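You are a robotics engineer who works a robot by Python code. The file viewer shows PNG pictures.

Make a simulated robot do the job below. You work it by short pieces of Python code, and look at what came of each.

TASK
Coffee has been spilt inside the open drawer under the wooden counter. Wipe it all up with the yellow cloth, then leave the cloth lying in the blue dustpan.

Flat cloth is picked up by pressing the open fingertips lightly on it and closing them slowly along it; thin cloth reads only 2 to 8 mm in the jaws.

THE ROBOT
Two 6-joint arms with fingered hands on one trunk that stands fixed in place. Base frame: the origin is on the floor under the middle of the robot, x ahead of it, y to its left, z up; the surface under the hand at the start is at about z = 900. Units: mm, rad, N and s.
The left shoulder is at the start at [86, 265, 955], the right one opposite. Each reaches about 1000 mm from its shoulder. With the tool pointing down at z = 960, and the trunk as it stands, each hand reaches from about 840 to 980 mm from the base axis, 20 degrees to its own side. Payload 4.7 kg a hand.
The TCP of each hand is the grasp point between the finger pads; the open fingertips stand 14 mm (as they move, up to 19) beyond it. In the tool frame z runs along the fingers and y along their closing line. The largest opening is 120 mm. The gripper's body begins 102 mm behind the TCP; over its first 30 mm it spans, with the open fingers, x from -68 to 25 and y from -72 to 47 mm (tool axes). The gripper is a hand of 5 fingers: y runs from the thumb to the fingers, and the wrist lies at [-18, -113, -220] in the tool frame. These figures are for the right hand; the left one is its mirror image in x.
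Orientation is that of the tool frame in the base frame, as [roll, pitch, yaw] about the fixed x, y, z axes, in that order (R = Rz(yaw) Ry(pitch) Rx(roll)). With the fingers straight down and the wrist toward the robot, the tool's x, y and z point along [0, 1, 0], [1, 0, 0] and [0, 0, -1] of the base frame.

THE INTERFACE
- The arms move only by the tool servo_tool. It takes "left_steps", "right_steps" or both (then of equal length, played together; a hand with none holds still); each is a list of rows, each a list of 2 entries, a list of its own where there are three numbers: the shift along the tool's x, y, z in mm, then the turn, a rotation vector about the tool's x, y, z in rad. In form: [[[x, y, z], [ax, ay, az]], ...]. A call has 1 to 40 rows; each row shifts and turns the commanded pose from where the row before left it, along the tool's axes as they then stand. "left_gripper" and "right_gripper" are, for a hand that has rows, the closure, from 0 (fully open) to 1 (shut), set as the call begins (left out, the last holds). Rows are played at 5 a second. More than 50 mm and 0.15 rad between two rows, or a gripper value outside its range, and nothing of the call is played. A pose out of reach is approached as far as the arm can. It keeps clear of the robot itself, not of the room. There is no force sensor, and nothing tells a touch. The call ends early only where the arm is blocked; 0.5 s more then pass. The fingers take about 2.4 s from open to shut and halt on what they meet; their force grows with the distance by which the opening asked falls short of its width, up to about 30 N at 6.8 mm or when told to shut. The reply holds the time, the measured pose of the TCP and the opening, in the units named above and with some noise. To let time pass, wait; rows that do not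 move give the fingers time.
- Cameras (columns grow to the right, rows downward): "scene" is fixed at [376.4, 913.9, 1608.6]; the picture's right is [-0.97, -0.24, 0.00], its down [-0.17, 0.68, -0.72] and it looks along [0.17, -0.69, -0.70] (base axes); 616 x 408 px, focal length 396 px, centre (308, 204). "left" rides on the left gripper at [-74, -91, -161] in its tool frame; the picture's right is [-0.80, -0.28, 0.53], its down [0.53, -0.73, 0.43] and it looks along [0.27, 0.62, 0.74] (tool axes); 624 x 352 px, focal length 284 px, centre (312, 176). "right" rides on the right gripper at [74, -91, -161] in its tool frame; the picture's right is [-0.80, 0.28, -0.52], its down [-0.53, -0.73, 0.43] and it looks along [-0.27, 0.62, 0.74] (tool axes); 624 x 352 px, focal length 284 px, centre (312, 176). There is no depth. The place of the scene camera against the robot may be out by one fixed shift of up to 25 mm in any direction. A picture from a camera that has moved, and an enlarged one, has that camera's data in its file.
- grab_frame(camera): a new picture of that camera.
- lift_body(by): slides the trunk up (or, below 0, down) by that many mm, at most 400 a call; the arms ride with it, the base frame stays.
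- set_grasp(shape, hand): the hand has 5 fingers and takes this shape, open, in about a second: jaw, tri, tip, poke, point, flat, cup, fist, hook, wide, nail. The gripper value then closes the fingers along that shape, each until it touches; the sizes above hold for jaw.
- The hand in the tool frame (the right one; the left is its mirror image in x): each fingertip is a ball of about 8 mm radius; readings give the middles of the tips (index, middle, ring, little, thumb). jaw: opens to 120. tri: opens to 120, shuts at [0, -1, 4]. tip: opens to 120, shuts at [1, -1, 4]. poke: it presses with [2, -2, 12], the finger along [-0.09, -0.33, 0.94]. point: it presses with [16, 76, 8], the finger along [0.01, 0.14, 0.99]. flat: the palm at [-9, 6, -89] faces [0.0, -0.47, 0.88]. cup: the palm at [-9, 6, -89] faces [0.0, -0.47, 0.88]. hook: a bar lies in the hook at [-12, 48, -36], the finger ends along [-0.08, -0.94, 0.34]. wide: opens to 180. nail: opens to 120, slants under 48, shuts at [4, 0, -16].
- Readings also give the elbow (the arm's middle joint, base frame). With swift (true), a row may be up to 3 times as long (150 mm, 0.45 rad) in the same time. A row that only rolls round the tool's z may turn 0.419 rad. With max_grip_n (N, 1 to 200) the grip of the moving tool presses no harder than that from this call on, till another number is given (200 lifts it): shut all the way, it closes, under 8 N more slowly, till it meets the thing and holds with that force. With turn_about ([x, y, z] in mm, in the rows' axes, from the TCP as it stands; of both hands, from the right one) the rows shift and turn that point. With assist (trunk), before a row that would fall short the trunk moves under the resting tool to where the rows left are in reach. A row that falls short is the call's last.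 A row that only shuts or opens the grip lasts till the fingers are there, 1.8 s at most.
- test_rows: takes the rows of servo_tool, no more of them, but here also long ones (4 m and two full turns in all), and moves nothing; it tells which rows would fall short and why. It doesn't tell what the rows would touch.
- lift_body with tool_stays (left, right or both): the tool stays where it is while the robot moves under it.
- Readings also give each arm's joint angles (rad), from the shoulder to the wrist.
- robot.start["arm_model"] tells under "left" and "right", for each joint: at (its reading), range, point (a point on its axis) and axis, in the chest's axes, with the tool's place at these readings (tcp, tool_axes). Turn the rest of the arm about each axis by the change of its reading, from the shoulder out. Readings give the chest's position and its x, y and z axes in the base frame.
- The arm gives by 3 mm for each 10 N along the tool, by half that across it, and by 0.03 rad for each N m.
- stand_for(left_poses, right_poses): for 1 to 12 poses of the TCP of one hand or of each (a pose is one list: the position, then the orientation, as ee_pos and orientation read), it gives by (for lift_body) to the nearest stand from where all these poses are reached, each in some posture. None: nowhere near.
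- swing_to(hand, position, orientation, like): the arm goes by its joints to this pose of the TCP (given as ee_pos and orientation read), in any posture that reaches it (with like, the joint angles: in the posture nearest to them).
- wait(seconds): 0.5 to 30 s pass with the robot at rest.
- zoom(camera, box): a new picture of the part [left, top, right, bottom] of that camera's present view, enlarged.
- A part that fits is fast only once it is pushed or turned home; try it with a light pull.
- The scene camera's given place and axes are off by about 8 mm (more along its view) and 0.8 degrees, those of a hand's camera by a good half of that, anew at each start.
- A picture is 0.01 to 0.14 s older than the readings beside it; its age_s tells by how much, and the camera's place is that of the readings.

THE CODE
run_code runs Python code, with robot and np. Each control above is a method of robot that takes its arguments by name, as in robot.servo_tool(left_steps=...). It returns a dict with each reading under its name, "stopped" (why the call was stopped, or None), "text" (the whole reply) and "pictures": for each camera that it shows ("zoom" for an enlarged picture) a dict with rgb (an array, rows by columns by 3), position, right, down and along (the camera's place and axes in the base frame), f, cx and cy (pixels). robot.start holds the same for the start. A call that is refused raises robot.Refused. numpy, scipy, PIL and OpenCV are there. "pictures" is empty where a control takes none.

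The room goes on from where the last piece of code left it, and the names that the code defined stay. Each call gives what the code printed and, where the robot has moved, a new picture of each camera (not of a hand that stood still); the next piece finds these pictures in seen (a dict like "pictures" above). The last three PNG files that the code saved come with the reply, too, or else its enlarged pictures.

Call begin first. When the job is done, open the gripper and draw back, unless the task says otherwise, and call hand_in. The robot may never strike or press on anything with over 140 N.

Request:
begin()

```text
The code runs in /workdir/runs/start0.
time_s: 0.0
left_ee_pos: [395.9, 569.7, 1158.7]
left_orientation: [-3.139, -0.001, 1.572]
left_opening: 119.5
left_shape: jaw
left_fingertips: [[-7.0, 67.7, 4.1], [13.4, 67.3, 4.7], [32.9, 69.6, 0.2], [51.2, 66.8, -21.9], [0.5, -68.9, 2.4]]
left_joint angles: [0.826, 2.037, 0.0, 1.639, 1.984, -1.695, 0.283]
left_elbow: [57.8, 646.3, 1147.2]
right_ee_pos: [708.1, 35.6, 1226.4]
right_orientation: [-3.14, 0.001, 1.57]
right_opening: 119.7
right_shape: jaw
right_fingertips: [[6.6, 67.4, 4.1], [-13.8, 68.1, 4.5], [-32.2, 69.1, 0.2], [-50.7, 67.0, -22.5], [-0.3, -68.9, 3.3]]
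right_joint angles: [2.112, 0.131, 0.0, 0.616, 0.237, -2.007, 0.459]
right_elbow: [432.9, -114.2, 1193.9]
trunk travel left (down, up): [-425.0, 515.0]
chest position: [3.5, 2.9, 947.9]
chest axes: [[1.0, 0.0004, -0.0034], [-0.0004, 1.0, -0.0028], [0.0034, 0.0028, 1.0]]
at 0 s; pictures: scene, right, left
```

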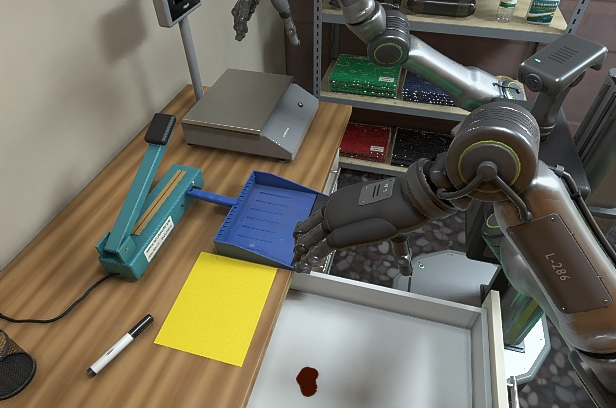

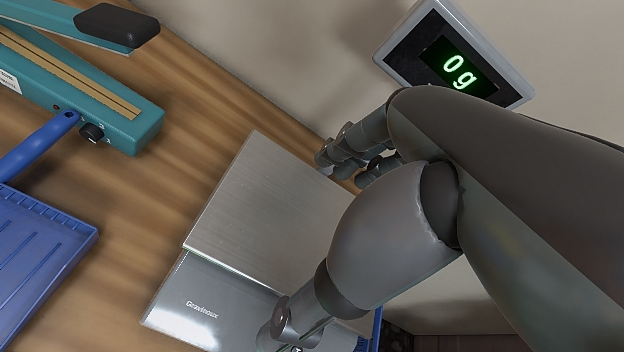

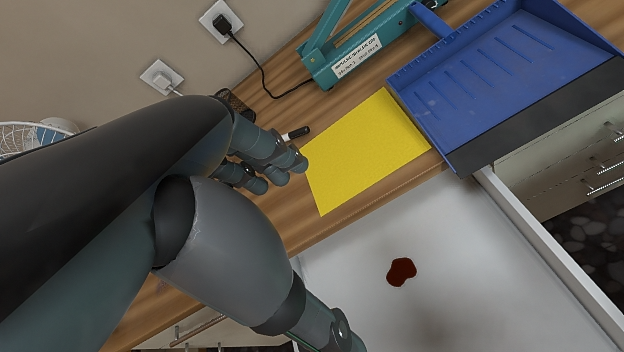

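```python
import json
print(robot.start.keys())
for k,v in robot.start.items():
    if k not in('pictures','text'):
        print(k, v)
for k,p in robot.start['pictures'].items():
    print(k,{a:(b if a!='rgb' else b.shape) for a,b in p.items()})
z=robot.zoom(camera='scene',box=[130,220,430,408])
z=robot.zoom(camera='left',box=[270,60,540,330])
```

```text
dict_keys(['stopped', 'text', 'time_s', 'left_ee_pos', 'left_orientation', 'left_opening', 'left_shape', 'left_fingertips', 'left_joint angles', 'left_elbow', 'right_ee_pos', 'right_orientation', 'right_opening', 'right_shape', 'right_fingertips', 'right_joint angles', 'right_elbow', 'trunk travel left (down, up)', 'chest position', 'chest axes', 'pictures', 'arm_model'])
stopped None
time_s 0.0
left_ee_pos [395.9, 569.7, 1158.7]
left_orientation [-3.139, -0.001, 1.572]
left_opening 119.5
left_shape jaw
left_fingertips [[-7.0, 67.7, 4.1], [13.4, 67.3, 4.7], [32.9, 69.6, 0.2], [51.2, 66.8, -21.9], [0.5, -68.9, 2.4]]
left_joint angles [0.826, 2.037, 0.0, 1.639, 1.984, -1.695, 0.283]
left_elbow [57.8, 646.3, 1147.2]
right_ee_pos [708.1, 35.6, 1226.4]
right_orientation [-3.14, 0.001, 1.57]
right_opening 119.7
right_shape jaw
right_fingertips [[6.6, 67.4, 4.1], [-13.8, 68.1, 4.5], [-32.2, 69.1, 0.2], [-50.7, 67.0, -22.5], [-0.3, -68.9, 3.3]]
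right_joint angles [2.112, 0.131, 0.0, 0.616, 0.237, -2.007, 0.459]
right_elbow [432.9, -114.2, 1193.9]
trunk travel left (down, up) [-425.0, 515.0]
chest position [3.5, 2.9, 947.9]
chest axes [[1.0, 0.0004, -0.0034], [-0.0004, 1.0, -0.0028], [0.0034, 0.0028, 1.0]]
arm_model {'left': {'at': [0.82519, 2.03767, 0.0, 1.63921, 1.98479, -1.69454, 0.28344], 'range': [[-1.15192, 2.96706], [-0.40143, 2.56563], [0.0, 0.0], [0.03491, 2.51327], [-2.86234, 2.86234], [-2.00713, 2.00713], [-3.00197, 3.00197]], 'point': [[66.8, 188.7, 1.1], [83.2, 262.1, 8.2], [67.4, 378.3, 59.6], [52.4, 642.5, 202.3], [121.1, 642.1, 287.2], [272.5, 579.9, 436.7], [305.9, 580.1, 393.0]], 'axis': [[0.001, -0.9545, -0.2981], [0.676, -0.219, 0.7036], [0.0, 0.0, 0.0], [0.7265, 0.358, -0.5866], [-0.6829, 0.2805, -0.6745], [-0.2218, -0.9594, -0.1744], [-0.6065, -0.0043, 0.7951]], 'slides': [False, False, False, False, False, False, False], 'tcp': [387.2, 563.2, 217.0], 'tool_axes': [[-0.0006, 1.0, 0.005], [1.0, 0.0005, 0.0059], [0.0059, 0.005, -1.0]]}, 'right': {'at': [2.11185, 0.1302, 0.0, 0.61575, 0.23649, -2.0073, 0.4592], 'range': [[-1.15192, 2.96706], [-0.40143, 2.56563], [0.0, 0.0], [0.03491, 2.51327], [-2.86234, 2.86234], [-2.00713, 2.00713], [-3.00197, 3.00197]], 'point': [[66.8, -193.9, 0.0], [85.8, -259.5, 32.2], [193.8, -219.8, 88.4], [429.1, -118.9, 246.0], [499.2, -78.2, 319.3], [585.6, 10.1, 503.4], [618.9, 10.3, 459.6]], 'axis': [[-0.001, -0.9561, 0.2929], [0.5178, -0.2511, -0.8179], [0.0, 0.0, 0.0], [0.1436, -0.9169, 0.3724], [0.3895, 0.3983, 0.8305], [0.3528, -0.8974, 0.2649], [0.6064, 0.0037, -0.7952]], 'slides': [False, False, False, False, False, False, False], 'tcp': [700.3, 28.9, 283.8], 'tool_axes': [[-0.0004, 1.0, 0.0043], [1.0, 0.0003, 0.0057], [0.0057, 0.0043, -1.0]]}}
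scene {'position': array([ 376.4,  913.9, 1608.6]), 'right': array([-0.9706, -0.2408,  0.    ]), 'down': array([-0.1682,  0.6779, -0.7157]), 'along': array([ 0.1723, -0.6946, -0.6984]), 'f': 395.5, 'cx': 308.0, 'cy': 204.0, 'age_s': 0.04, 'rgb': (408, 616, 3)}
right {'position': array([ 617.9,  110.5, 1387.1]), 'right': array([ 0.2802, -0.8034,  0.5254]), 'down': array([-0.7319, -0.533 , -0.4245]), 'along': array([ 0.6211, -0.2657, -0.7373]), 'f': 283.5, 'cx': 312.0, 'cy': 176.0, 'age_s': 0.042, 'rgb': (352, 624, 3)}
left {'position': array([ 304.1,  495.4, 1320.9]), 'right': array([-0.2782, -0.8059, -0.5226]), 'down': array([-0.7348,  0.529 , -0.4245]), 'along': array([ 0.6186,  0.2659, -0.7394]), 'f': 283.5, 'cx': 312.0, 'cy': 176.0, 'age_s': 0.04, 'rgb': (352, 624, 3)}
at 0 s; pictures: 002_zoom.png, 003_zoom.png
```

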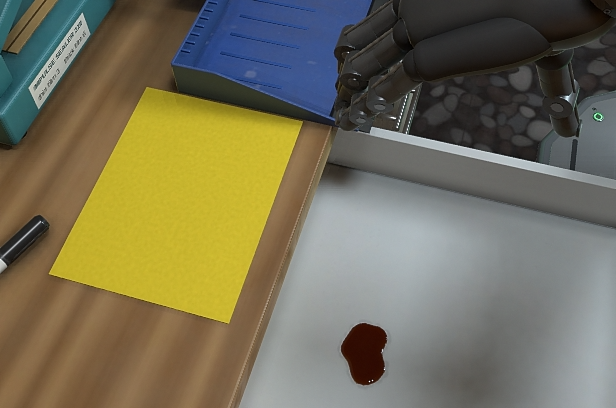

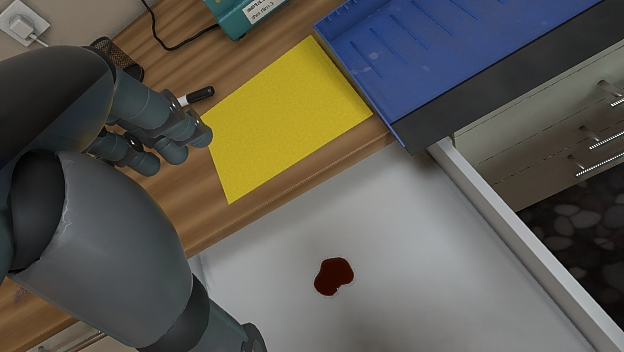

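```python
from scipy.spatial.transform import Rotation as Rot
from PIL import Image, ImageDraw
import cv2
np.set_printoptions(precision=1,suppress=True,linewidth=160)
def ray(p,u,v):
    d=np.array(p['along'])+np.array(p['right'])*(u-p['cx'])/p['f']+np.array(p['down'])*(v-p['cy'])/p['f']
    return np.array(p['position'],float),d/np.linalg.norm(d)
def onz(p,u,v,z):
    o,d=ray(p,u,v); return o+d*(z-o[2])/d[2]
def tri(*obs):
    A=np.zeros((3,3));b=np.zeros(3);rs=[]
    for p,u,v in obs:
        o,d=ray(p,u,v);M=np.eye(3)-np.outer(d,d);A+=M;b+=M@o;rs.append((o,M))
    x=np.linalg.solve(A,b)
    return x,[round(float(np.linalg.norm(M@(x-o))),1) for o,M in rs]
def proj(p,X):
    d=np.array(X,float)-p['position'];z=d@p['along']
    return np.array([p['cx']+p['f']*(d@p['right'])/z,p['cy']+p['f']*(d@p['down'])/z])
S0=robot.start['pictures']['scene'];L0=robot.start['pictures']['left'];R0=robot.start['pictures']['right']
def yellow(p):
    hsv=cv2.cvtColor(np.ascontiguousarray(p['rgb']).astype(np.uint8),cv2.COLOR_RGB2HSV)
    return ((hsv[...,0]>22)&(hsv[...,0]<36)&(hsv[...,1]>150)&(hsv[...,2]>90)).astype(np.uint8)
for p in (S0,L0):
    m=yellow(p);c=max(cv2.findContours(m,cv2.RETR_EXTERNAL,cv2.CHAIN_APPROX_NONE)[0],key=cv2.contourArea)
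    print(cv2.approxPolyDP(c,3,True).reshape(-1,2).tolist())
pts={'cloth far right':((201,252),(384,87)),'cloth near right':((277,268),(432,147)),'cloth near left':((241,366),(321,216)),'spot':((308,381),(402,271.5))}
for k,(a,b) in pts.items():
    print(k,tri((S0,*a),(L0,*b)))
for nm,p in (('s',S0),('l',L0),('r',R0)):
    Image.fromarray(p['rgb'].astype(np.uint8)).resize((p['rgb'].shape[1]*2,p['rgb'].shape[0]*2),Image.LANCZOS).save(nm+'.png')
```

```text
[[203, 252], [154, 340], [239, 366], [277, 269]]
[[382, 87], [300, 148], [309, 159], [306, 175], [320, 215], [430, 148]]
cloth far right (array([738.6, 434.7, 914.2]), [4.8, 4.8])
cloth near right (array([560.9, 436.7, 917.9]), [3.6, 3.6])
cloth near left (array([560.9, 652. , 913.1]), [3.6, 3.6])
spot (array([454.1, 593.4, 772.2]), [2.0, 2.0])
at 0 s; pictures: s.png, l.png, r.png
```

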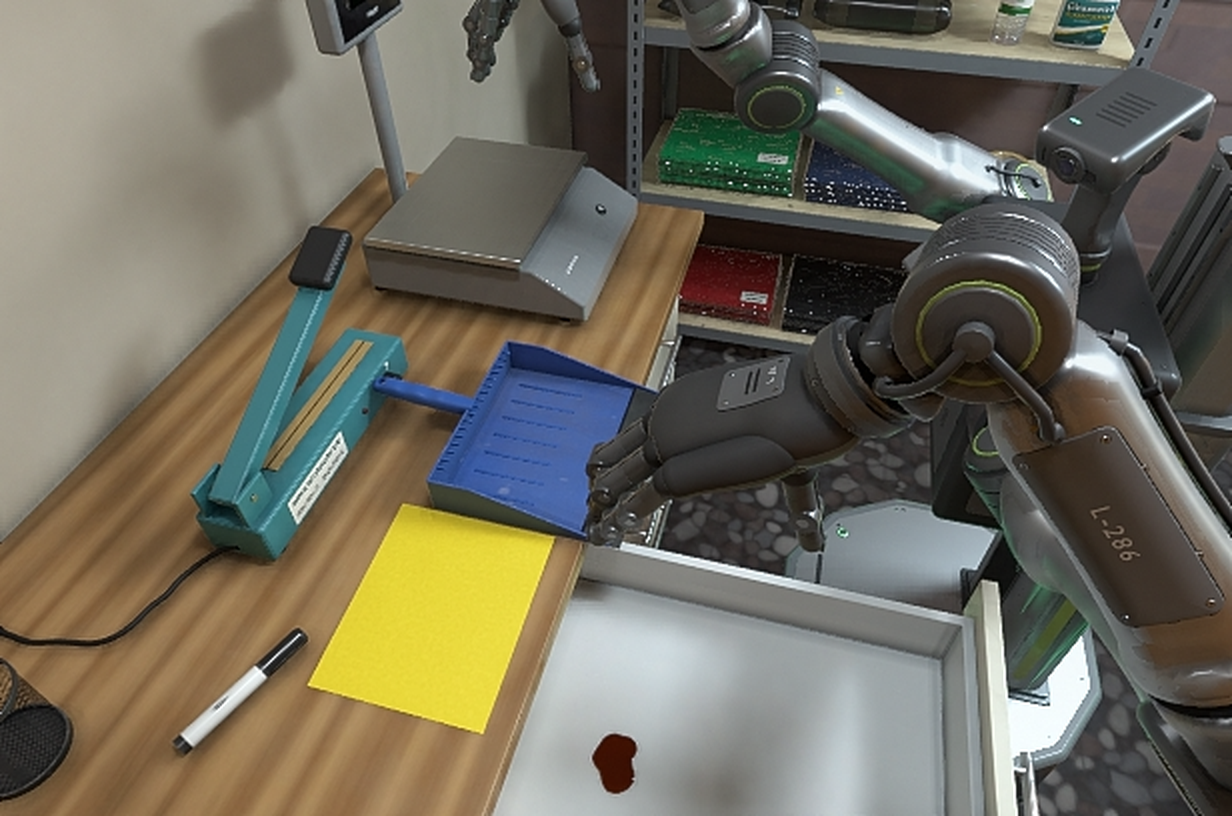

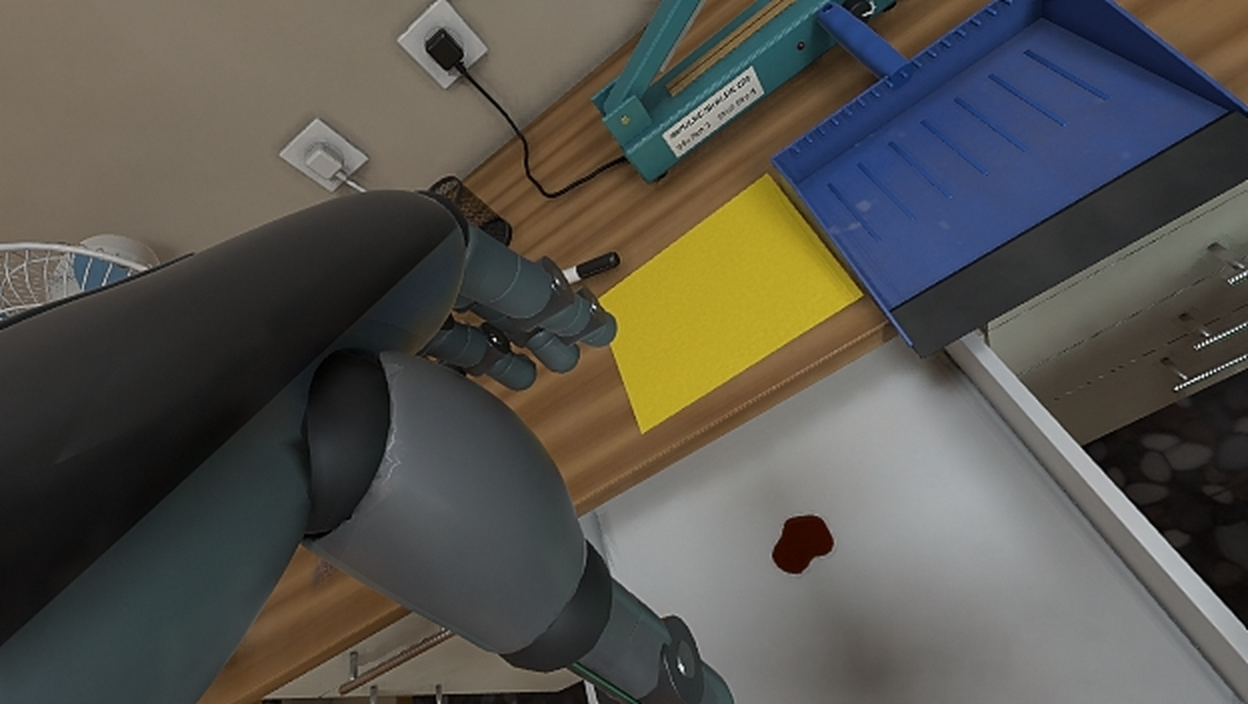

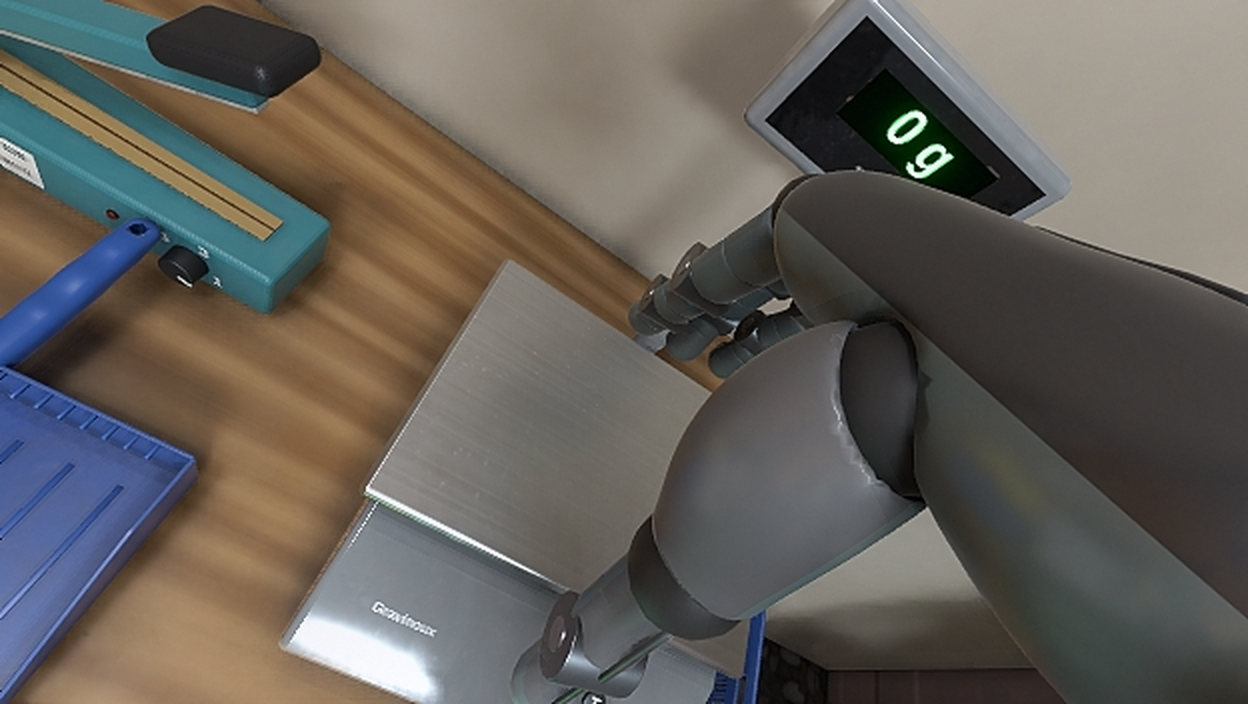

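```python
def RM(o): return Rot.from_euler('xyz',o).as_matrix()
def EU(R): return Rot.from_matrix(R).as_euler('xyz')
Rdown=np.array([[0,1,0],[1,0,0],[0,0,-1.]])
def Rz(a): return Rot.from_euler('z',a,degrees=True).as_matrix()
def Ry(a): return Rot.from_euler('y',a,degrees=True).as_matrix()
def Rx(a): return Rot.from_euler('x',a,degrees=True).as_matrix()
cmd={'p':np.array(robot.start['left_ee_pos'],float),'R':RM(robot.start['left_orientation'])}
last=robot.start
def rows_to(wps,step=25,astep=0.1,start=None):
    p0,R0_=(cmd['p'].copy(),cmd['R'].copy()) if start is None else start
    rows=[]
    for p1,R1 in wps:
        p1=np.array(p1,float); R1=R0_ if R1 is None else R1
        rv=Rot.from_matrix(R0_.T@R1).as_rotvec()
        n=max(1,int(np.ceil(max(np.linalg.norm(p1-p0)/step,np.linalg.norm(rv)/astep)-1e-6)))
        Rc=R0_.copy();dR=Rot.from_rotvec(rv/n).as_matrix()
        for i in range(n):
            rows.append([(Rc.T@((p1-p0)/n)).tolist(),(rv/n).tolist()]);Rc=Rc@dR
        p0,R0_=p1,R1
    return rows,p0,R0_
def show(r):
    e=np.array(r['left_ee_pos']);dr=Rot.from_matrix(RM(r['left_orientation'])@cmd['R'].T).as_rotvec()
    print('t',r['time_s'],'pos',e,'err',e-cmd['p'],'rot err mrad',dr*1000,'open',r['left_opening'],'stop',r['stopped'],'elbow',r['left_elbow'],'q',r['left_joint angles'])
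def go(wps,step=25,astep=0.1,quiet=False,**kw):
    global last
    rows,p,R=rows_to(wps,step,astep)
    for i in range(0,len(rows),40):
        r=robot.servo_tool(left_steps=rows[i:i+40],**kw);last=r
        if r['stopped']:
            print('STOPPED',r['text']);cmd['p']=np.array(r['left_ee_pos'],float);cmd['R']=RM(r['left_orientation']);return r
    cmd['p'],cmd['R']=p,R
    if not quiet: show(r)
    return r
def test(wps,step=50,astep=0.15):
    rows,p,R=rows_to(wps,step,astep)
    print(robot.test_rows(left_steps=rows[:40])['text'])
def grab(c='left'): return robot.grab_frame(camera=c)['pictures'][c]
def save(p,name,k=2):
    a=p['rgb'] if isinstance(p,dict) else p
    Image.fromarray(a.astype(np.uint8)).resize((a.shape[1]*k,a.shape[0]*k),Image.LANCZOS).save(name)
test([([400,700,1120],Rdown)])
test([([520,600,1080],Rdown)])
test([([650,545,1000],Rdown),([650,545,905],Rdown)])
test([([454,593,1000],Rdown),([454,593,780],Rdown)])
test([([620,270,1080],Rdown),([620,270,940],Rdown)])
print(robot.stand_for(left_poses=[[650,545,905,*EU(Rdown)],[454,593,780,*EU(Rdown)],[620,270,960,*EU(Rdown)],[620,270,1100,*EU(Rdown)]])['text'])
```

```text
left hand would fall short: row 1, 2, 3 (row 1: the arm can't take that pose from this posture; short by 34.0 mm and 0.0 rad; the last pose is in reach with the trunk moved by -50.0 mm; with assist the robot looks for a place from which the rows are in reach)
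left fingertips at the last pose, as now bent (base frame): [[466.0, 692.0, 1117.0], [466.0, 712.0, 1116.0], [467.0, 732.0, 1121.0], [465.0, 750.0, 1143.0], [329.0, 699.0, 1118.0]]
every row is in reach
left fingertips at the last pose, as now bent (base frame): [[586.0, 592.0, 1078.0], [586.0, 612.0, 1077.0], [587.0, 632.0, 1082.0], [585.0, 650.0, 1104.0], [449.0, 599.0, 1078.0]]
left hand would fall short: row 6, 7 (row 6: joint 2 at its end (1 is at the shoulder); short by 9.0 mm and 0.0 rad; another posture of the arm reaches the last pose; with assist the robot looks for a place from which the rows are in reach)
left fingertips at the last pose, as now bent (base frame): [[716.0, 536.0, 903.0], [716.0, 556.0, 902.0], [717.0, 576.0, 907.0], [715.0, 594.0, 929.0], [579.0, 543.0, 904.0]]
left hand would fall short: row 1, 2, 3, 4, 5, 6, 7, 8, 9 (row 1: the arm can't take that pose from this posture; short by 36.0 mm and 0.0 rad; the last pose is in reach with the trunk moved by 150.0 mm; with assist the robot looks for a place from which the rows are in reach)
left fingertips at the last pose, as now bent (base frame): [[521.0, 585.0, 777.0], [521.0, 605.0, 776.0], [522.0, 625.0, 781.0], [520.0, 643.0, 803.0], [384.0, 592.0, 778.0]]
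left hand would fall short: row 4, 5, 6, 7, 8 (row 4: joint 2 at its end (1 is at the shoulder); short by 35.0 mm and 0.0 rad; the last pose is in reach with the trunk moved by 300.0 mm; with assist the robot looks for a place from which the rows are in reach)
left fingertips at the last pose, as now bent (base frame): [[686.0, 261.0, 938.0], [686.0, 281.0, 937.0], [687.0, 301.0, 942.0], [685.0, 319.0, 964.0], [549.0, 268.0, 939.0]]
by: 500.0
at 0 s; pictures: scene
```

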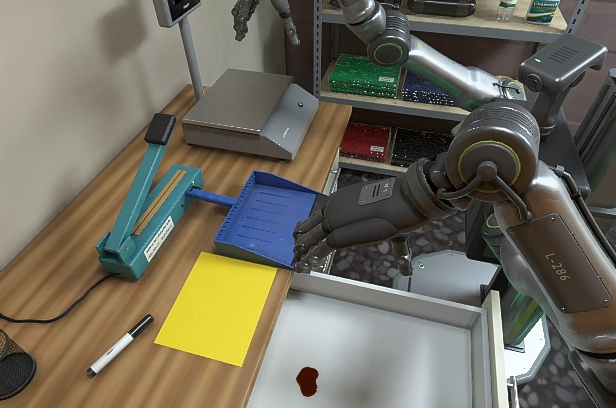

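```python
from scipy.optimize import least_squares
AM=robot.start['arm_model']['left']
q0=np.array(AM['at']);PT=np.array(AM['point']);AX=np.array(AM['axis']);RNG=np.array(AM['range'])
CH=np.array(robot.start['chest position']);CA=np.array(robot.start['chest axes']).T
act=[0,1,3,4,5,6]
def fk(q,lift=0,full=False):
    R=np.eye(3);t=np.zeros(3);P=[]
    for i in range(7):
        P.append(R@PT[i]+t)
        if i==2: continue
        Ri=Rot.from_rotvec(AX[i]/np.linalg.norm(AX[i])*(q[i]-q0[i])).as_matrix()
        t=t+R@(PT[i]-Ri@PT[i]);R=R@Ri
    c=CH+[0,0,lift]
    p=c+CA@(R@np.array(AM['tcp'])+t);Rt=CA@R@np.array(AM['tool_axes']).T
    if full: return p,Rt,np.array([c+CA@x for x in P])
    return p,Rt
print(fk(q0,0,True))
def ik(p,R,lift,qi):
    def f(x):
        q=np.zeros(7);q[act]=x;pp,RR=fk(q,lift)
        return np.r_[pp-p,300*Rot.from_matrix(RR@R.T).as_rotvec()]
    x0=np.clip(np.array(qi)[act],RNG[act,0]+1e-3,RNG[act,1]-1e-3)
    s=least_squares(f,x0,bounds=(RNG[act,0],RNG[act,1]),max_nfev=60)
    q=np.zeros(7);q[act]=s.x
    return q,np.linalg.norm(s.fun)
rng=np.random.default_rng(0)
def allik(p,R,lift,n=14):
    out=[]
    for k in range(n):
        qi=q0 if k==0 else rng.uniform(RNG[:,0],RNG[:,1])
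        q,e=ik(np.array(p,float),R,lift,qi)
        if e<1 and not any(np.abs(q-o).max()<0.05 for o in out): out.append(q)
    return out
np.set_printoptions(precision=2)
import time;t0=time.time()
for nm,p in (('cloth',[650,545,905]),('spot',[454,593,780]),('pan',[620,270,960])):
    for lift in (0,150,300,450):
        for q in allik(p,Rdown,lift,8):
            print(nm,lift,q,'elbow',fk(q,lift,True)[2][3].round())
print(time.time()-t0)
```

```text
(array([ 391.2,  566.9, 1162. ]), array([[-0.,  1.,  0.],
       [ 1.,  0.,  0.],
       [ 0.,  0., -1.]]), array([[  70.2,  191.6,  948.2],
       [  86.6,  265.1,  955.1],
       [  71. ,  381.4, 1006.2],
       [  56.3,  646. , 1148.2],
       [ 125.3,  645.9, 1232.9],
       [ 277.3,  584.1, 1382. ],
       [ 310.5,  584.2, 1338.2]]))
cloth 0 [ 0.83  1.17  0.    1.64  1.13 -1.76  0.29] elbow [310. 626. 897.]
cloth 0 [ 0.83  1.17  0.    1.64 -2.02  1.76 -2.86] elbow [310. 625. 897.]
cloth 150 [ 0.53  1.09  0.    1.73  1.02 -1.52  0.29] elbow [262. 628. 960.]
cloth 150 [ 0.53  1.09  0.    1.73 -2.12  1.52 -2.86] elbow [262. 628. 960.]
cloth 300 [ 0.35  0.91  0.    1.66  0.84 -1.32  0.18] elbow [ 228.  595. 1019.]
cloth 300 [ 0.35  0.91  0.    1.66 -2.3   1.32 -2.96] elbow [ 229.  594. 1019.]
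cloth 450 [ 0.27  0.71  0.    1.44  0.71 -1.08 -0.01] elbow [ 211.  540. 1098.]
spot 150 [-0.43  1.67  0.    2.05  1.05 -0.58  0.68] elbow [  54.  693. 1136.]
spot 150 [-0.88  2.17  0.    2.02 -0.23 -0.22  2.28] elbow [ 172.  638. 1280.]
spot 150 [-0.89  2.18  0.    2.02  2.86  0.23 -0.81] elbow [ 175.  636. 1280.]
spot 300 [-0.26  1.08  0.    1.87  0.89 -0.84  0.25] elbow [  18.  643. 1050.]
spot 300 [-0.26  1.08  0.    1.87 -2.25  0.84 -2.89] elbow [  18.  643. 1049.]
spot 450 [-0.18  0.76  0.    1.52  0.85 -0.72 -0.13] elbow [  29.  561. 1090.]
pan 300 [ 0.54  0.3   0.    2.13  0.26 -1.99  0.29] elbow [329. 369. 917.]
pan 450 [ 0.3   0.17  0.    1.95  0.11 -1.59  0.14] elbow [ 233.  329. 1005.]
6.09955358505249
at 0 s; pictures: none, as the robot has not moved
```

```python
r=robot.lift_body(by=400,tool_stays='both');print(r['text']);last=r
```

```text
time_s: 1.2
left_ee_pos: [395.9, 569.2, 1158.7]
left_orientation: [-3.139, 0.001, 1.572]
left_opening: 119.5
left_shape: jaw
left_fingertips: [[-7.0, 67.7, 4.1], [13.4, 67.3, 4.7], [32.9, 69.6, 0.2], [51.2, 66.8, -21.9], [0.5, -68.9, 2.4]]
left_joint angles: [0.929, 1.948, 0.0, 1.658, 1.911, -1.794, 0.332]
left_elbow: [80.4, 657.4, 1132.3]
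left hand out of reach, approached as far as the arm can: row 1
right_ee_pos: [707.7, 35.1, 1226.4]
right_orientation: [-3.14, 0.001, 1.572]
right_opening: 119.7
right_shape: jaw
right_fingertips: [[6.6, 67.4, 4.1], [-13.8, 68.1, 4.5], [-32.2, 69.1, 0.2], [-50.7, 67.0, -22.5], [-0.3, -68.9, 3.3]]
right_joint angles: [2.096, 0.127, 0.0, 0.646, 0.234, -2.021, 0.463]
right_elbow: [437.3, -115.6, 1193.2]
trunk travel left (down, up): [-429.0, 511.0]
chest position: [3.6, 2.4, 951.7]
chest axes: [[1.0, 0.0, -0.0033], [0.0, 1.0, -0.0027], [0.0033, 0.0027, 1.0]]
at 1 s; pictures: scene
```

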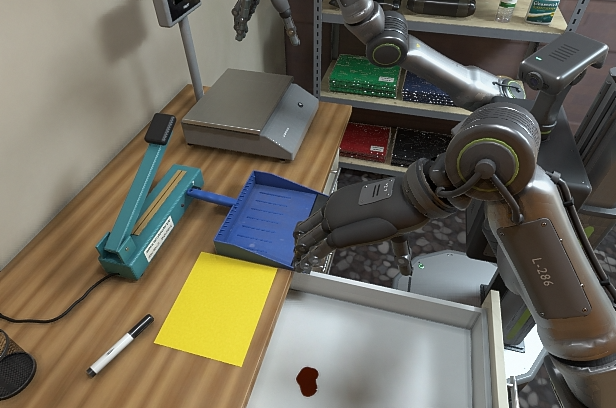

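```python
np.set_printoptions(precision=1)
cmd['p']=np.array(r['left_ee_pos']);cmd['R']=RM(r['left_orientation'])
Rup=Ry(-55)@Rdown
print(Rup)
test([([520,560,1150],Rdown),([640,520,1250],Rup)])
```

```text
[[ 0.   0.6  0.8]
 [ 1.   0.   0. ]
 [ 0.   0.8 -0.6]]
every row is in reach
left fingertips at the last pose, as now bent (base frame): [[680.0, 512.0, 1305.0], [680.0, 532.0, 1305.0], [677.0, 552.0, 1308.0], [658.0, 570.0, 1319.0], [601.0, 519.0, 1193.0]]
at 1 s; pictures: scene
```

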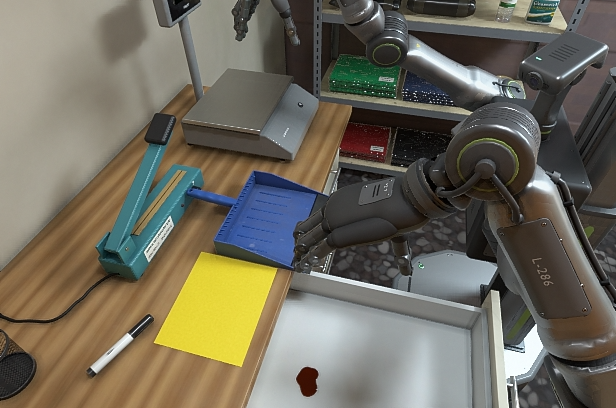

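```python
def liftnow(): return last['chest position'][2]-CH[2]
def simpath(wps,lift=None,pr=True):
    lift=liftnow() if lift is None else lift
    q=np.array(last['left_joint angles']);p0,Ra=cmd['p'],cmd['R'];res=[]
    for p1,R1 in wps:
        p1=np.array(p1,float);R1=Ra if R1 is None else R1;rv=Rot.from_matrix(Ra.T@R1).as_rotvec()
        for s in np.linspace(0,1,5)[1:]:
            q,e=ik(p0+s*(p1-p0),Ra@Rot.from_rotvec(rv*s).as_matrix(),lift,q)
            P=fk(q,lift,True)[2]
            if pr: print((p0+s*(p1-p0)).round(),'e',round(e,1),'q',np.round(q,2).tolist(),'elbow',P[3].round(),'wrist',P[5].round())
        p0,Ra=p1,R1
simpath([([520,560,1170],Rdown),([640,500,1320],Rup)])
```

```text
[ 427.  567. 1162.] e 0.0 q [0.52, 2.22, 0.0, 1.58, 2.16, -1.43, 0.15] elbow [  37.  608. 1209.] wrist [ 314.  585. 1382.]
[ 458.  565. 1164.] e 0.0 q [0.33, 2.34, 0.0, 1.51, 2.31, -1.28, 0.05] elbow [  46.  574. 1250.] wrist [ 345.  582. 1385.]
[ 489.  562. 1167.] e 0.0 q [0.16, 2.43, 0.0, 1.43, 2.45, -1.19, -0.05] elbow [  69.  544. 1279.] wrist [ 376.  580. 1388.]
[ 520.  560. 1170.] e 0.0 q [0.02, 2.52, 0.0, 1.34, 2.59, -1.14, -0.14] elbow [  98.  517. 1299.] wrist [ 407.  578. 1390.]
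[ 550.  545. 1208.] e 0.0 q [0.11, 2.5, 0.0, 1.41, 2.55, -0.92, -0.08] elbow [  78.  523. 1296.] wrist [ 387.  563. 1395.]
[ 580.  530. 1245.] e 0.0 q [0.17, 2.48, 0.0, 1.49, 2.48, -0.67, -0.0] elbow [  65.  528. 1292.] wrist [ 378.  548. 1388.]
[ 610.  515. 1282.] e 0.0 q [0.18, 2.48, 0.0, 1.56, 2.36, -0.38, 0.13] elbow [  62.  529. 1291.] wrist [ 379.  533. 1373.]
[ 640.  500. 1320.] e 0.0 q [0.13, 2.51, 0.0, 1.62, 1.65, -0.09, 0.86] elbow [  72.  520. 1298.] wrist [ 395.  518. 1353.]
at 1 s; pictures: none, as the robot has not moved
```

```python
for p,R in (([640,500,1320],Rup),([640,560,1250],Ry(-45)@Rdown),([600,560,1200],Ry(-35)@Rdown)):
    for q in allik(p,R,4,10):
        P=fk(q,4,True)[2];print(p,np.round(q,2).tolist(),P[3].round(),P[5].round())
```

```text
[640, 500, 1320] [1.31, 1.32, 0.0, 1.69, 0.99, -1.35, 0.41] [ 315.  618. 1052.] [ 395.  518. 1353.]
[640, 500, 1320] [1.31, 1.32, 0.0, 1.69, -2.16, 1.35, -2.73] [ 315.  618. 1052.] [ 395.  518. 1354.]
[640, 500, 1320] [0.13, 2.51, 0.0, 1.62, 1.64, -0.09, 0.86] [  72.  520. 1298.] [ 395.  518. 1353.]
[640, 500, 1320] [0.13, 2.51, 0.0, 1.62, -1.5, 0.09, -2.28] [  72.  520. 1298.] [ 395.  518. 1354.]
[640, 560, 1250] [1.14, 1.45, 0.0, 1.61, 1.18, -1.29, 0.33] [ 261.  649. 1039.] [ 404.  578. 1326.]
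[640, 560, 1250] [0.11, 2.38, 0.0, 1.55, 2.32, -0.26, 0.06] [  83.  560. 1264.] [ 404.  578. 1326.]
[640, 560, 1250] [1.14, 1.45, 0.0, 1.61, -1.96, 1.29, -2.82] [ 261.  649. 1039.] [ 404.  578. 1326.]
[600, 560, 1200] [1.03, 1.57, 0.0, 1.68, 1.34, -1.35, 0.38] [ 212.  665. 1048.] [ 381.  578. 1315.]
[600, 560, 1200] [0.26, 2.27, 0.0, 1.64, 2.04, -0.53, 0.25] [  65.  594. 1229.] [ 381.  578. 1315.]
at 1 s; pictures: none, as the robot has not moved
```

```python
def swing(p,R,like):
    global last
    r=robot.swing_to(hand='left',position=list(map(float,p)),orientation=EU(R).tolist(),like=list(map(float,like)));last=r
    cmd['p']=np.array(p,float);cmd['R']=R;show(r);return r
r=swing([640,560,1270],Ry(-50)@Rdown,[1.14,1.45,0,1.61,1.18,-1.29,0.33])
```

```text
t 6.1 pos [ 639.9  561.1 1270.6] err [-0.1  1.1  0.6] rot err mrad [-0.   0.1  3.2] open 119.6 stop None elbow [72.9, 566.6, 1255.2] q [0.161, 2.358, 0.0, 1.576, 2.089, -0.206, 0.269]
at 6 s; pictures: scene, left
```

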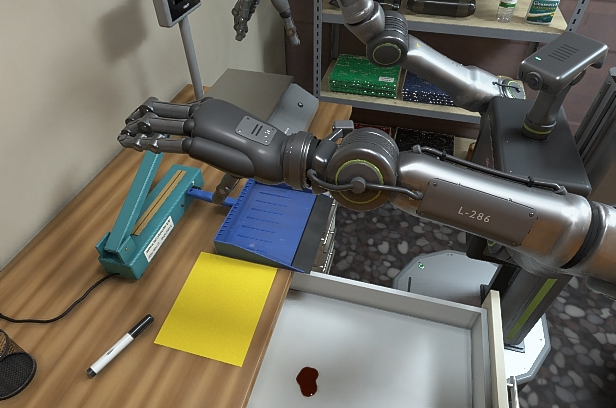

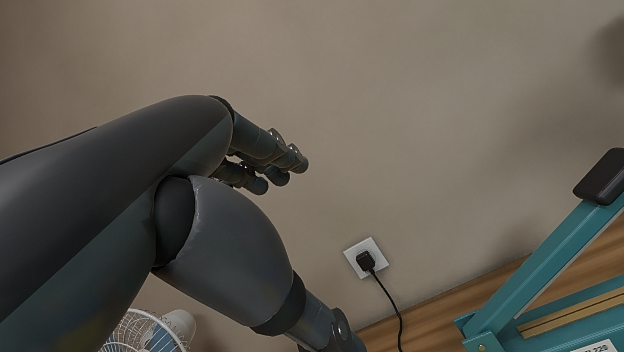

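```python
Lw=seen['left'];S1=seen['scene']
print([onz(Lw,u,v,0).round() if False else (ray(Lw,u,v)[0]+ray(Lw,u,v)[1]*(1080-ray(Lw,u,v)[0][0])/ray(Lw,u,v)[1][0]).round() for u,v in ((0,0),(312,0),(624,0))])
r=robot.lift_body(by=380);last=r;print(r['text'])
cmd['p']=np.array(r['left_ee_pos']);cmd['R']=RM(r['left_orientation'])
for p,R in (([600,560,1200],Rdown),([600,560,1300],Ry(-20)@Rdown),([500,560,1100],Rdown)):
    for q in allik(p,R,liftnow(),10):
        P=fk(q,liftnow(),True)[2];print(p,np.round(q,2).tolist(),P[3].round(),P[5].round())
```

```text
[array([1080., 1118., 2172.]), array([1080.,  449., 1610.]), array([1080.,   34., 1262.])]
time_s: 11.2
left_ee_pos: [640.1, 561.0, 1650.3]
left_orientation: [2.27, -0.001, 1.576]
left_opening: 119.6
left_shape: jaw
left_fingertips: [[-7.0, 67.7, 4.1], [13.4, 67.3, 4.7], [32.9, 69.6, 0.2], [51.2, 66.8, -21.9], [0.5, -68.9, 2.4]]
left_joint angles: [0.164, 2.356, 0.0, 1.58, 2.073, -0.209, 0.279]
left_elbow: [75.5, 570.1, 1636.6]
right_ee_pos: [710.0, 36.9, 1605.0]
right_orientation: [-3.14, 0.001, 1.57]
right_opening: 119.8
right_shape: jaw
right_fingertips: [[6.6, 67.4, 4.1], [-13.8, 68.1, 4.5], [-32.2, 69.1, 0.2], [-50.7, 67.0, -22.5], [-0.3, -68.9, 3.3]]
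right_joint angles: [2.091, 0.126, 0.0, 0.656, 0.234, -2.028, 0.464]
right_elbow: [438.5, -116.2, 1568.6]
trunk travel left (down, up): [-809.0, 131.0]
chest position: [5.5, 3.0, 1332.2]
chest axes: [[1.0, 0.0, -0.0037], [0.0, 1.0, -0.0026], [0.0037, 0.0026, 1.0]]
[600, 560, 1200] [0.48, 1.33, 0.0, 1.82, 1.23, -1.46, 0.38] [ 211.  669. 1269.] [ 487.  578. 1420.]
[600, 560, 1200] [-0.61, 2.5, 0.0, 1.75, -0.45, 0.2, 2.88] [ 228.  540. 1618.] [ 487.  578. 1420.]
[600, 560, 1200] [0.48, 1.32, 0.0, 1.82, -1.91, 1.46, -2.76] [ 211.  669. 1269.] [ 487.  578. 1420.]
[600, 560, 1300] [0.12, 1.86, 0.0, 1.95, 1.35, -0.69, 0.65] [ 106.  675. 1458.] [ 418.  578. 1468.]
[600, 560, 1300] [-0.0, 1.99, 0.0, 1.94, -1.77, 0.53, -2.43] [ 103.  658. 1505.] [ 418.  578. 1468.]
[600, 560, 1300] [0.12, 1.86, 0.0, 1.95, -1.8, 0.69, -2.49] [ 106.  676. 1457.] [ 418.  578. 1468.]
[500, 560, 1100] [-0.17, 1.71, 0.0, 2.08, 1.23, -0.81, 0.65] [  87.  691. 1386.] [ 387.  578. 1320.]
[500, 560, 1100] [-0.55, 2.13, 0.0, 2.06, -2.07, 0.31, -2.09] [ 144.  637. 1532.] [ 387.  578. 1320.]
[500, 560, 1100] [-0.55, 2.13, 0.0, 2.06, 1.07, -0.31, 1.05] [ 144.  637. 1532.] [ 387.  578. 1320.]
[500, 560, 1100] [-0.17, 1.71, 0.0, 2.08, -1.91, 0.81, -2.49] [  87.  691. 1386.] [ 387.  578. 1320.]
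at 11 s; pictures: scene, right, left
```

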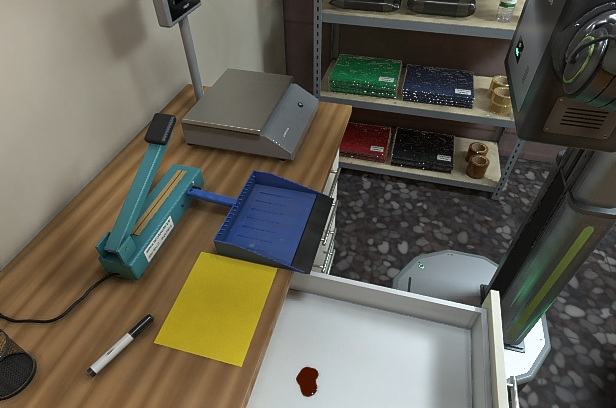

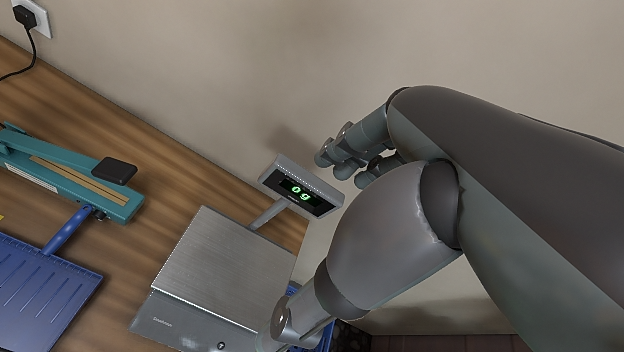

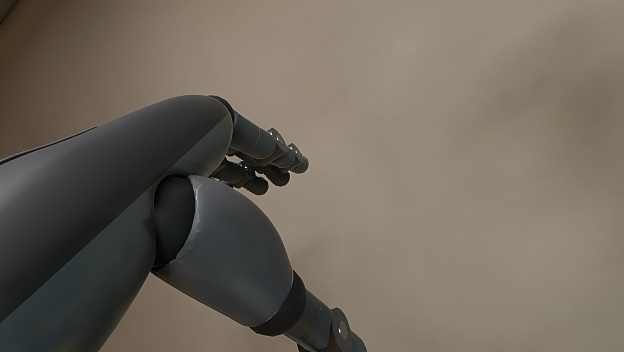

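```python
S2=seen['scene']
qs=allik([600,520,1150],Rdown,liftnow(),8);print([np.round(q,2).tolist() for q in qs])
r=swing([600,520,1150],Rdown,[0.48,1.1,0,1.82,1.0,-1.46,0.38])
```

```text
[[0.44, 1.2, 0.0, 1.93, 1.1, -1.5, 0.45], [0.44, 1.2, 0.0, 1.93, -2.04, 1.5, -2.69]]
t 16.6 pos [ 599.3  519.2 1149.7] err [-0.7 -0.8 -0.3] rot err mrad [1.  0.6 2.2] open 119.6 stop None elbow [214.9, 657.1, 1222.7] q [0.429, 1.216, 0.0, 1.95, 1.103, -1.497, 0.471]
at 17 s; pictures: scene, left
```

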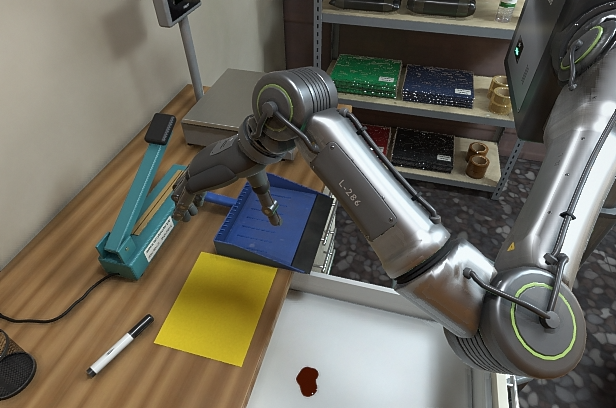

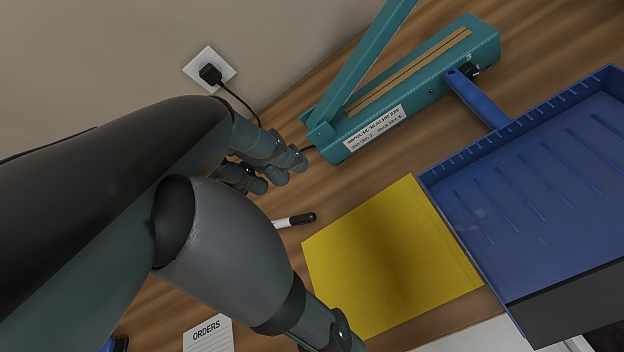

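```python
V={'a':seen['left']};SV={'a':seen['scene']}
wps=[([580,640,1050],Rdown),([450,680,1000],Rdown),([380,660,940],Rdown)]
simpath(wps);test(wps)
```

```text
[ 595.  550. 1125.] e 0.0 q [0.35, 1.24, 0.0, 1.88, 1.12, -1.38, 0.4] elbow [ 194.  663. 1221.] wrist [ 482.  568. 1345.]
[ 590.  580. 1100.] e 0.0 q [0.27, 1.27, 0.0, 1.82, 1.15, -1.28, 0.33] elbow [ 172.  670. 1224.] wrist [ 477.  598. 1320.]
[ 585.  610. 1075.] e 0.0 q [0.21, 1.28, 0.0, 1.75, 1.17, -1.19, 0.25] elbow [ 155.  673. 1224.] wrist [ 472.  628. 1295.]
[ 580.  640. 1050.] e 0.0 q [0.16, 1.28, 0.0, 1.67, 1.21, -1.11, 0.16] elbow [ 143.  674. 1220.] wrist [ 467.  658. 1270.]
[ 548.  650. 1038.] e 0.0 q [0.02, 1.37, 0.0, 1.72, 1.27, -0.98, 0.18] elbow [ 107.  685. 1248.] wrist [ 434.  668. 1258.]
[ 515.  660. 1025.] e 0.0 q [-0.13, 1.46, 0.0, 1.75, 1.33, -0.83, 0.19] elbow [  77.  692. 1284.] wrist [ 402.  678. 1245.]
[ 482.  670. 1012.] e 0.0 q [-0.3, 1.56, 0.0, 1.78, 1.39, -0.65, 0.2] elbow [  55.  695. 1326.] wrist [ 369.  688. 1233.]
[ 450.  680. 1000.] e 0.0 q [-0.5, 1.67, 0.0, 1.8, 1.46, -0.43, 0.2] elbow [  48.  693. 1375.] wrist [ 337.  698. 1220.]
[432. 675. 985.] e 0.0 q [-0.58, 1.69, 0.0, 1.83, 1.39, -0.36, 0.27] elbow [  43.  692. 1381.] wrist [ 319.  693. 1205.]
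[415. 670. 970.] e 0.0 q [-0.64, 1.68, 0.0, 1.86, 1.28, -0.31, 0.36] elbow [  36.  691. 1382.] wrist [ 302.  688. 1190.]
[398. 665. 955.] e 0.0 q [-0.68, 1.67, 0.0, 1.88, 1.16, -0.28, 0.46] elbow [  27.  691. 1378.] wrist [ 284.  683. 1175.]
[380. 660. 940.] e 0.0 q [-0.72, 1.64, 0.0, 1.9, 1.04, -0.27, 0.55] elbow [  15.  691. 1370.] wrist [ 267.  678. 1160.]
every row is in reach
left fingertips at the last pose, as now bent (base frame): [[448.0, 653.0, 936.0], [448.0, 673.0, 935.0], [449.0, 693.0, 940.0], [447.0, 711.0, 962.0], [311.0, 660.0, 937.0]]
at 17 s; pictures: scene
```

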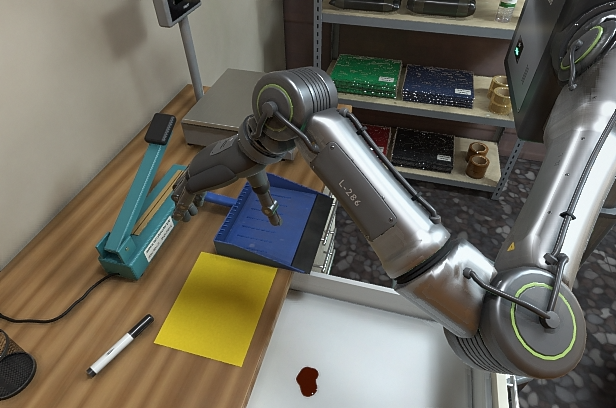

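```python
VP={}
for nm,w in zip('bcd',[([560,620,1030],Rdown),([450,660,1000],Rdown),([380,620,930],Rdown)]):
    r=go([w]);robot.wait(seconds=0.5);V[nm]=grab();SV[nm]=grab('scene');VP[nm]=r;save(V[nm],f'v{nm}.png')
```

```text
t 18.5 pos [ 560.2  619.1 1030.7] err [ 0.2 -0.9  0.7] rot err mrad [-2.  -0.6 -2.8] open 119.6 stop None elbow [122.5, 679.7, 1223.7] q [0.066, 1.309, 0.0, 1.791, 1.168, -1.059, 0.267]
t 21.4 pos [ 450.3  659.7 1002.1] err [ 0.3 -0.3  2.1] rot err mrad [-2.   1.6 -2.8] open 119.6 stop None elbow [57.8, 691.0, 1400.6] q [-0.565, 1.747, 0.0, 1.876, 1.316, -0.367, 0.408]
t 24.2 pos [380.  620.8 928.7] err [ 0.   0.8 -1.3] rot err mrad [-2.   1.6 -0.8] open 119.6 stop None elbow [2.1, 691.3, 1343.6] q [-0.67, 1.564, 0.0, 2.025, 0.801, -0.405, 0.74]
at 25 s; pictures: scene, left, vb.png, vc.png, vd.png
```

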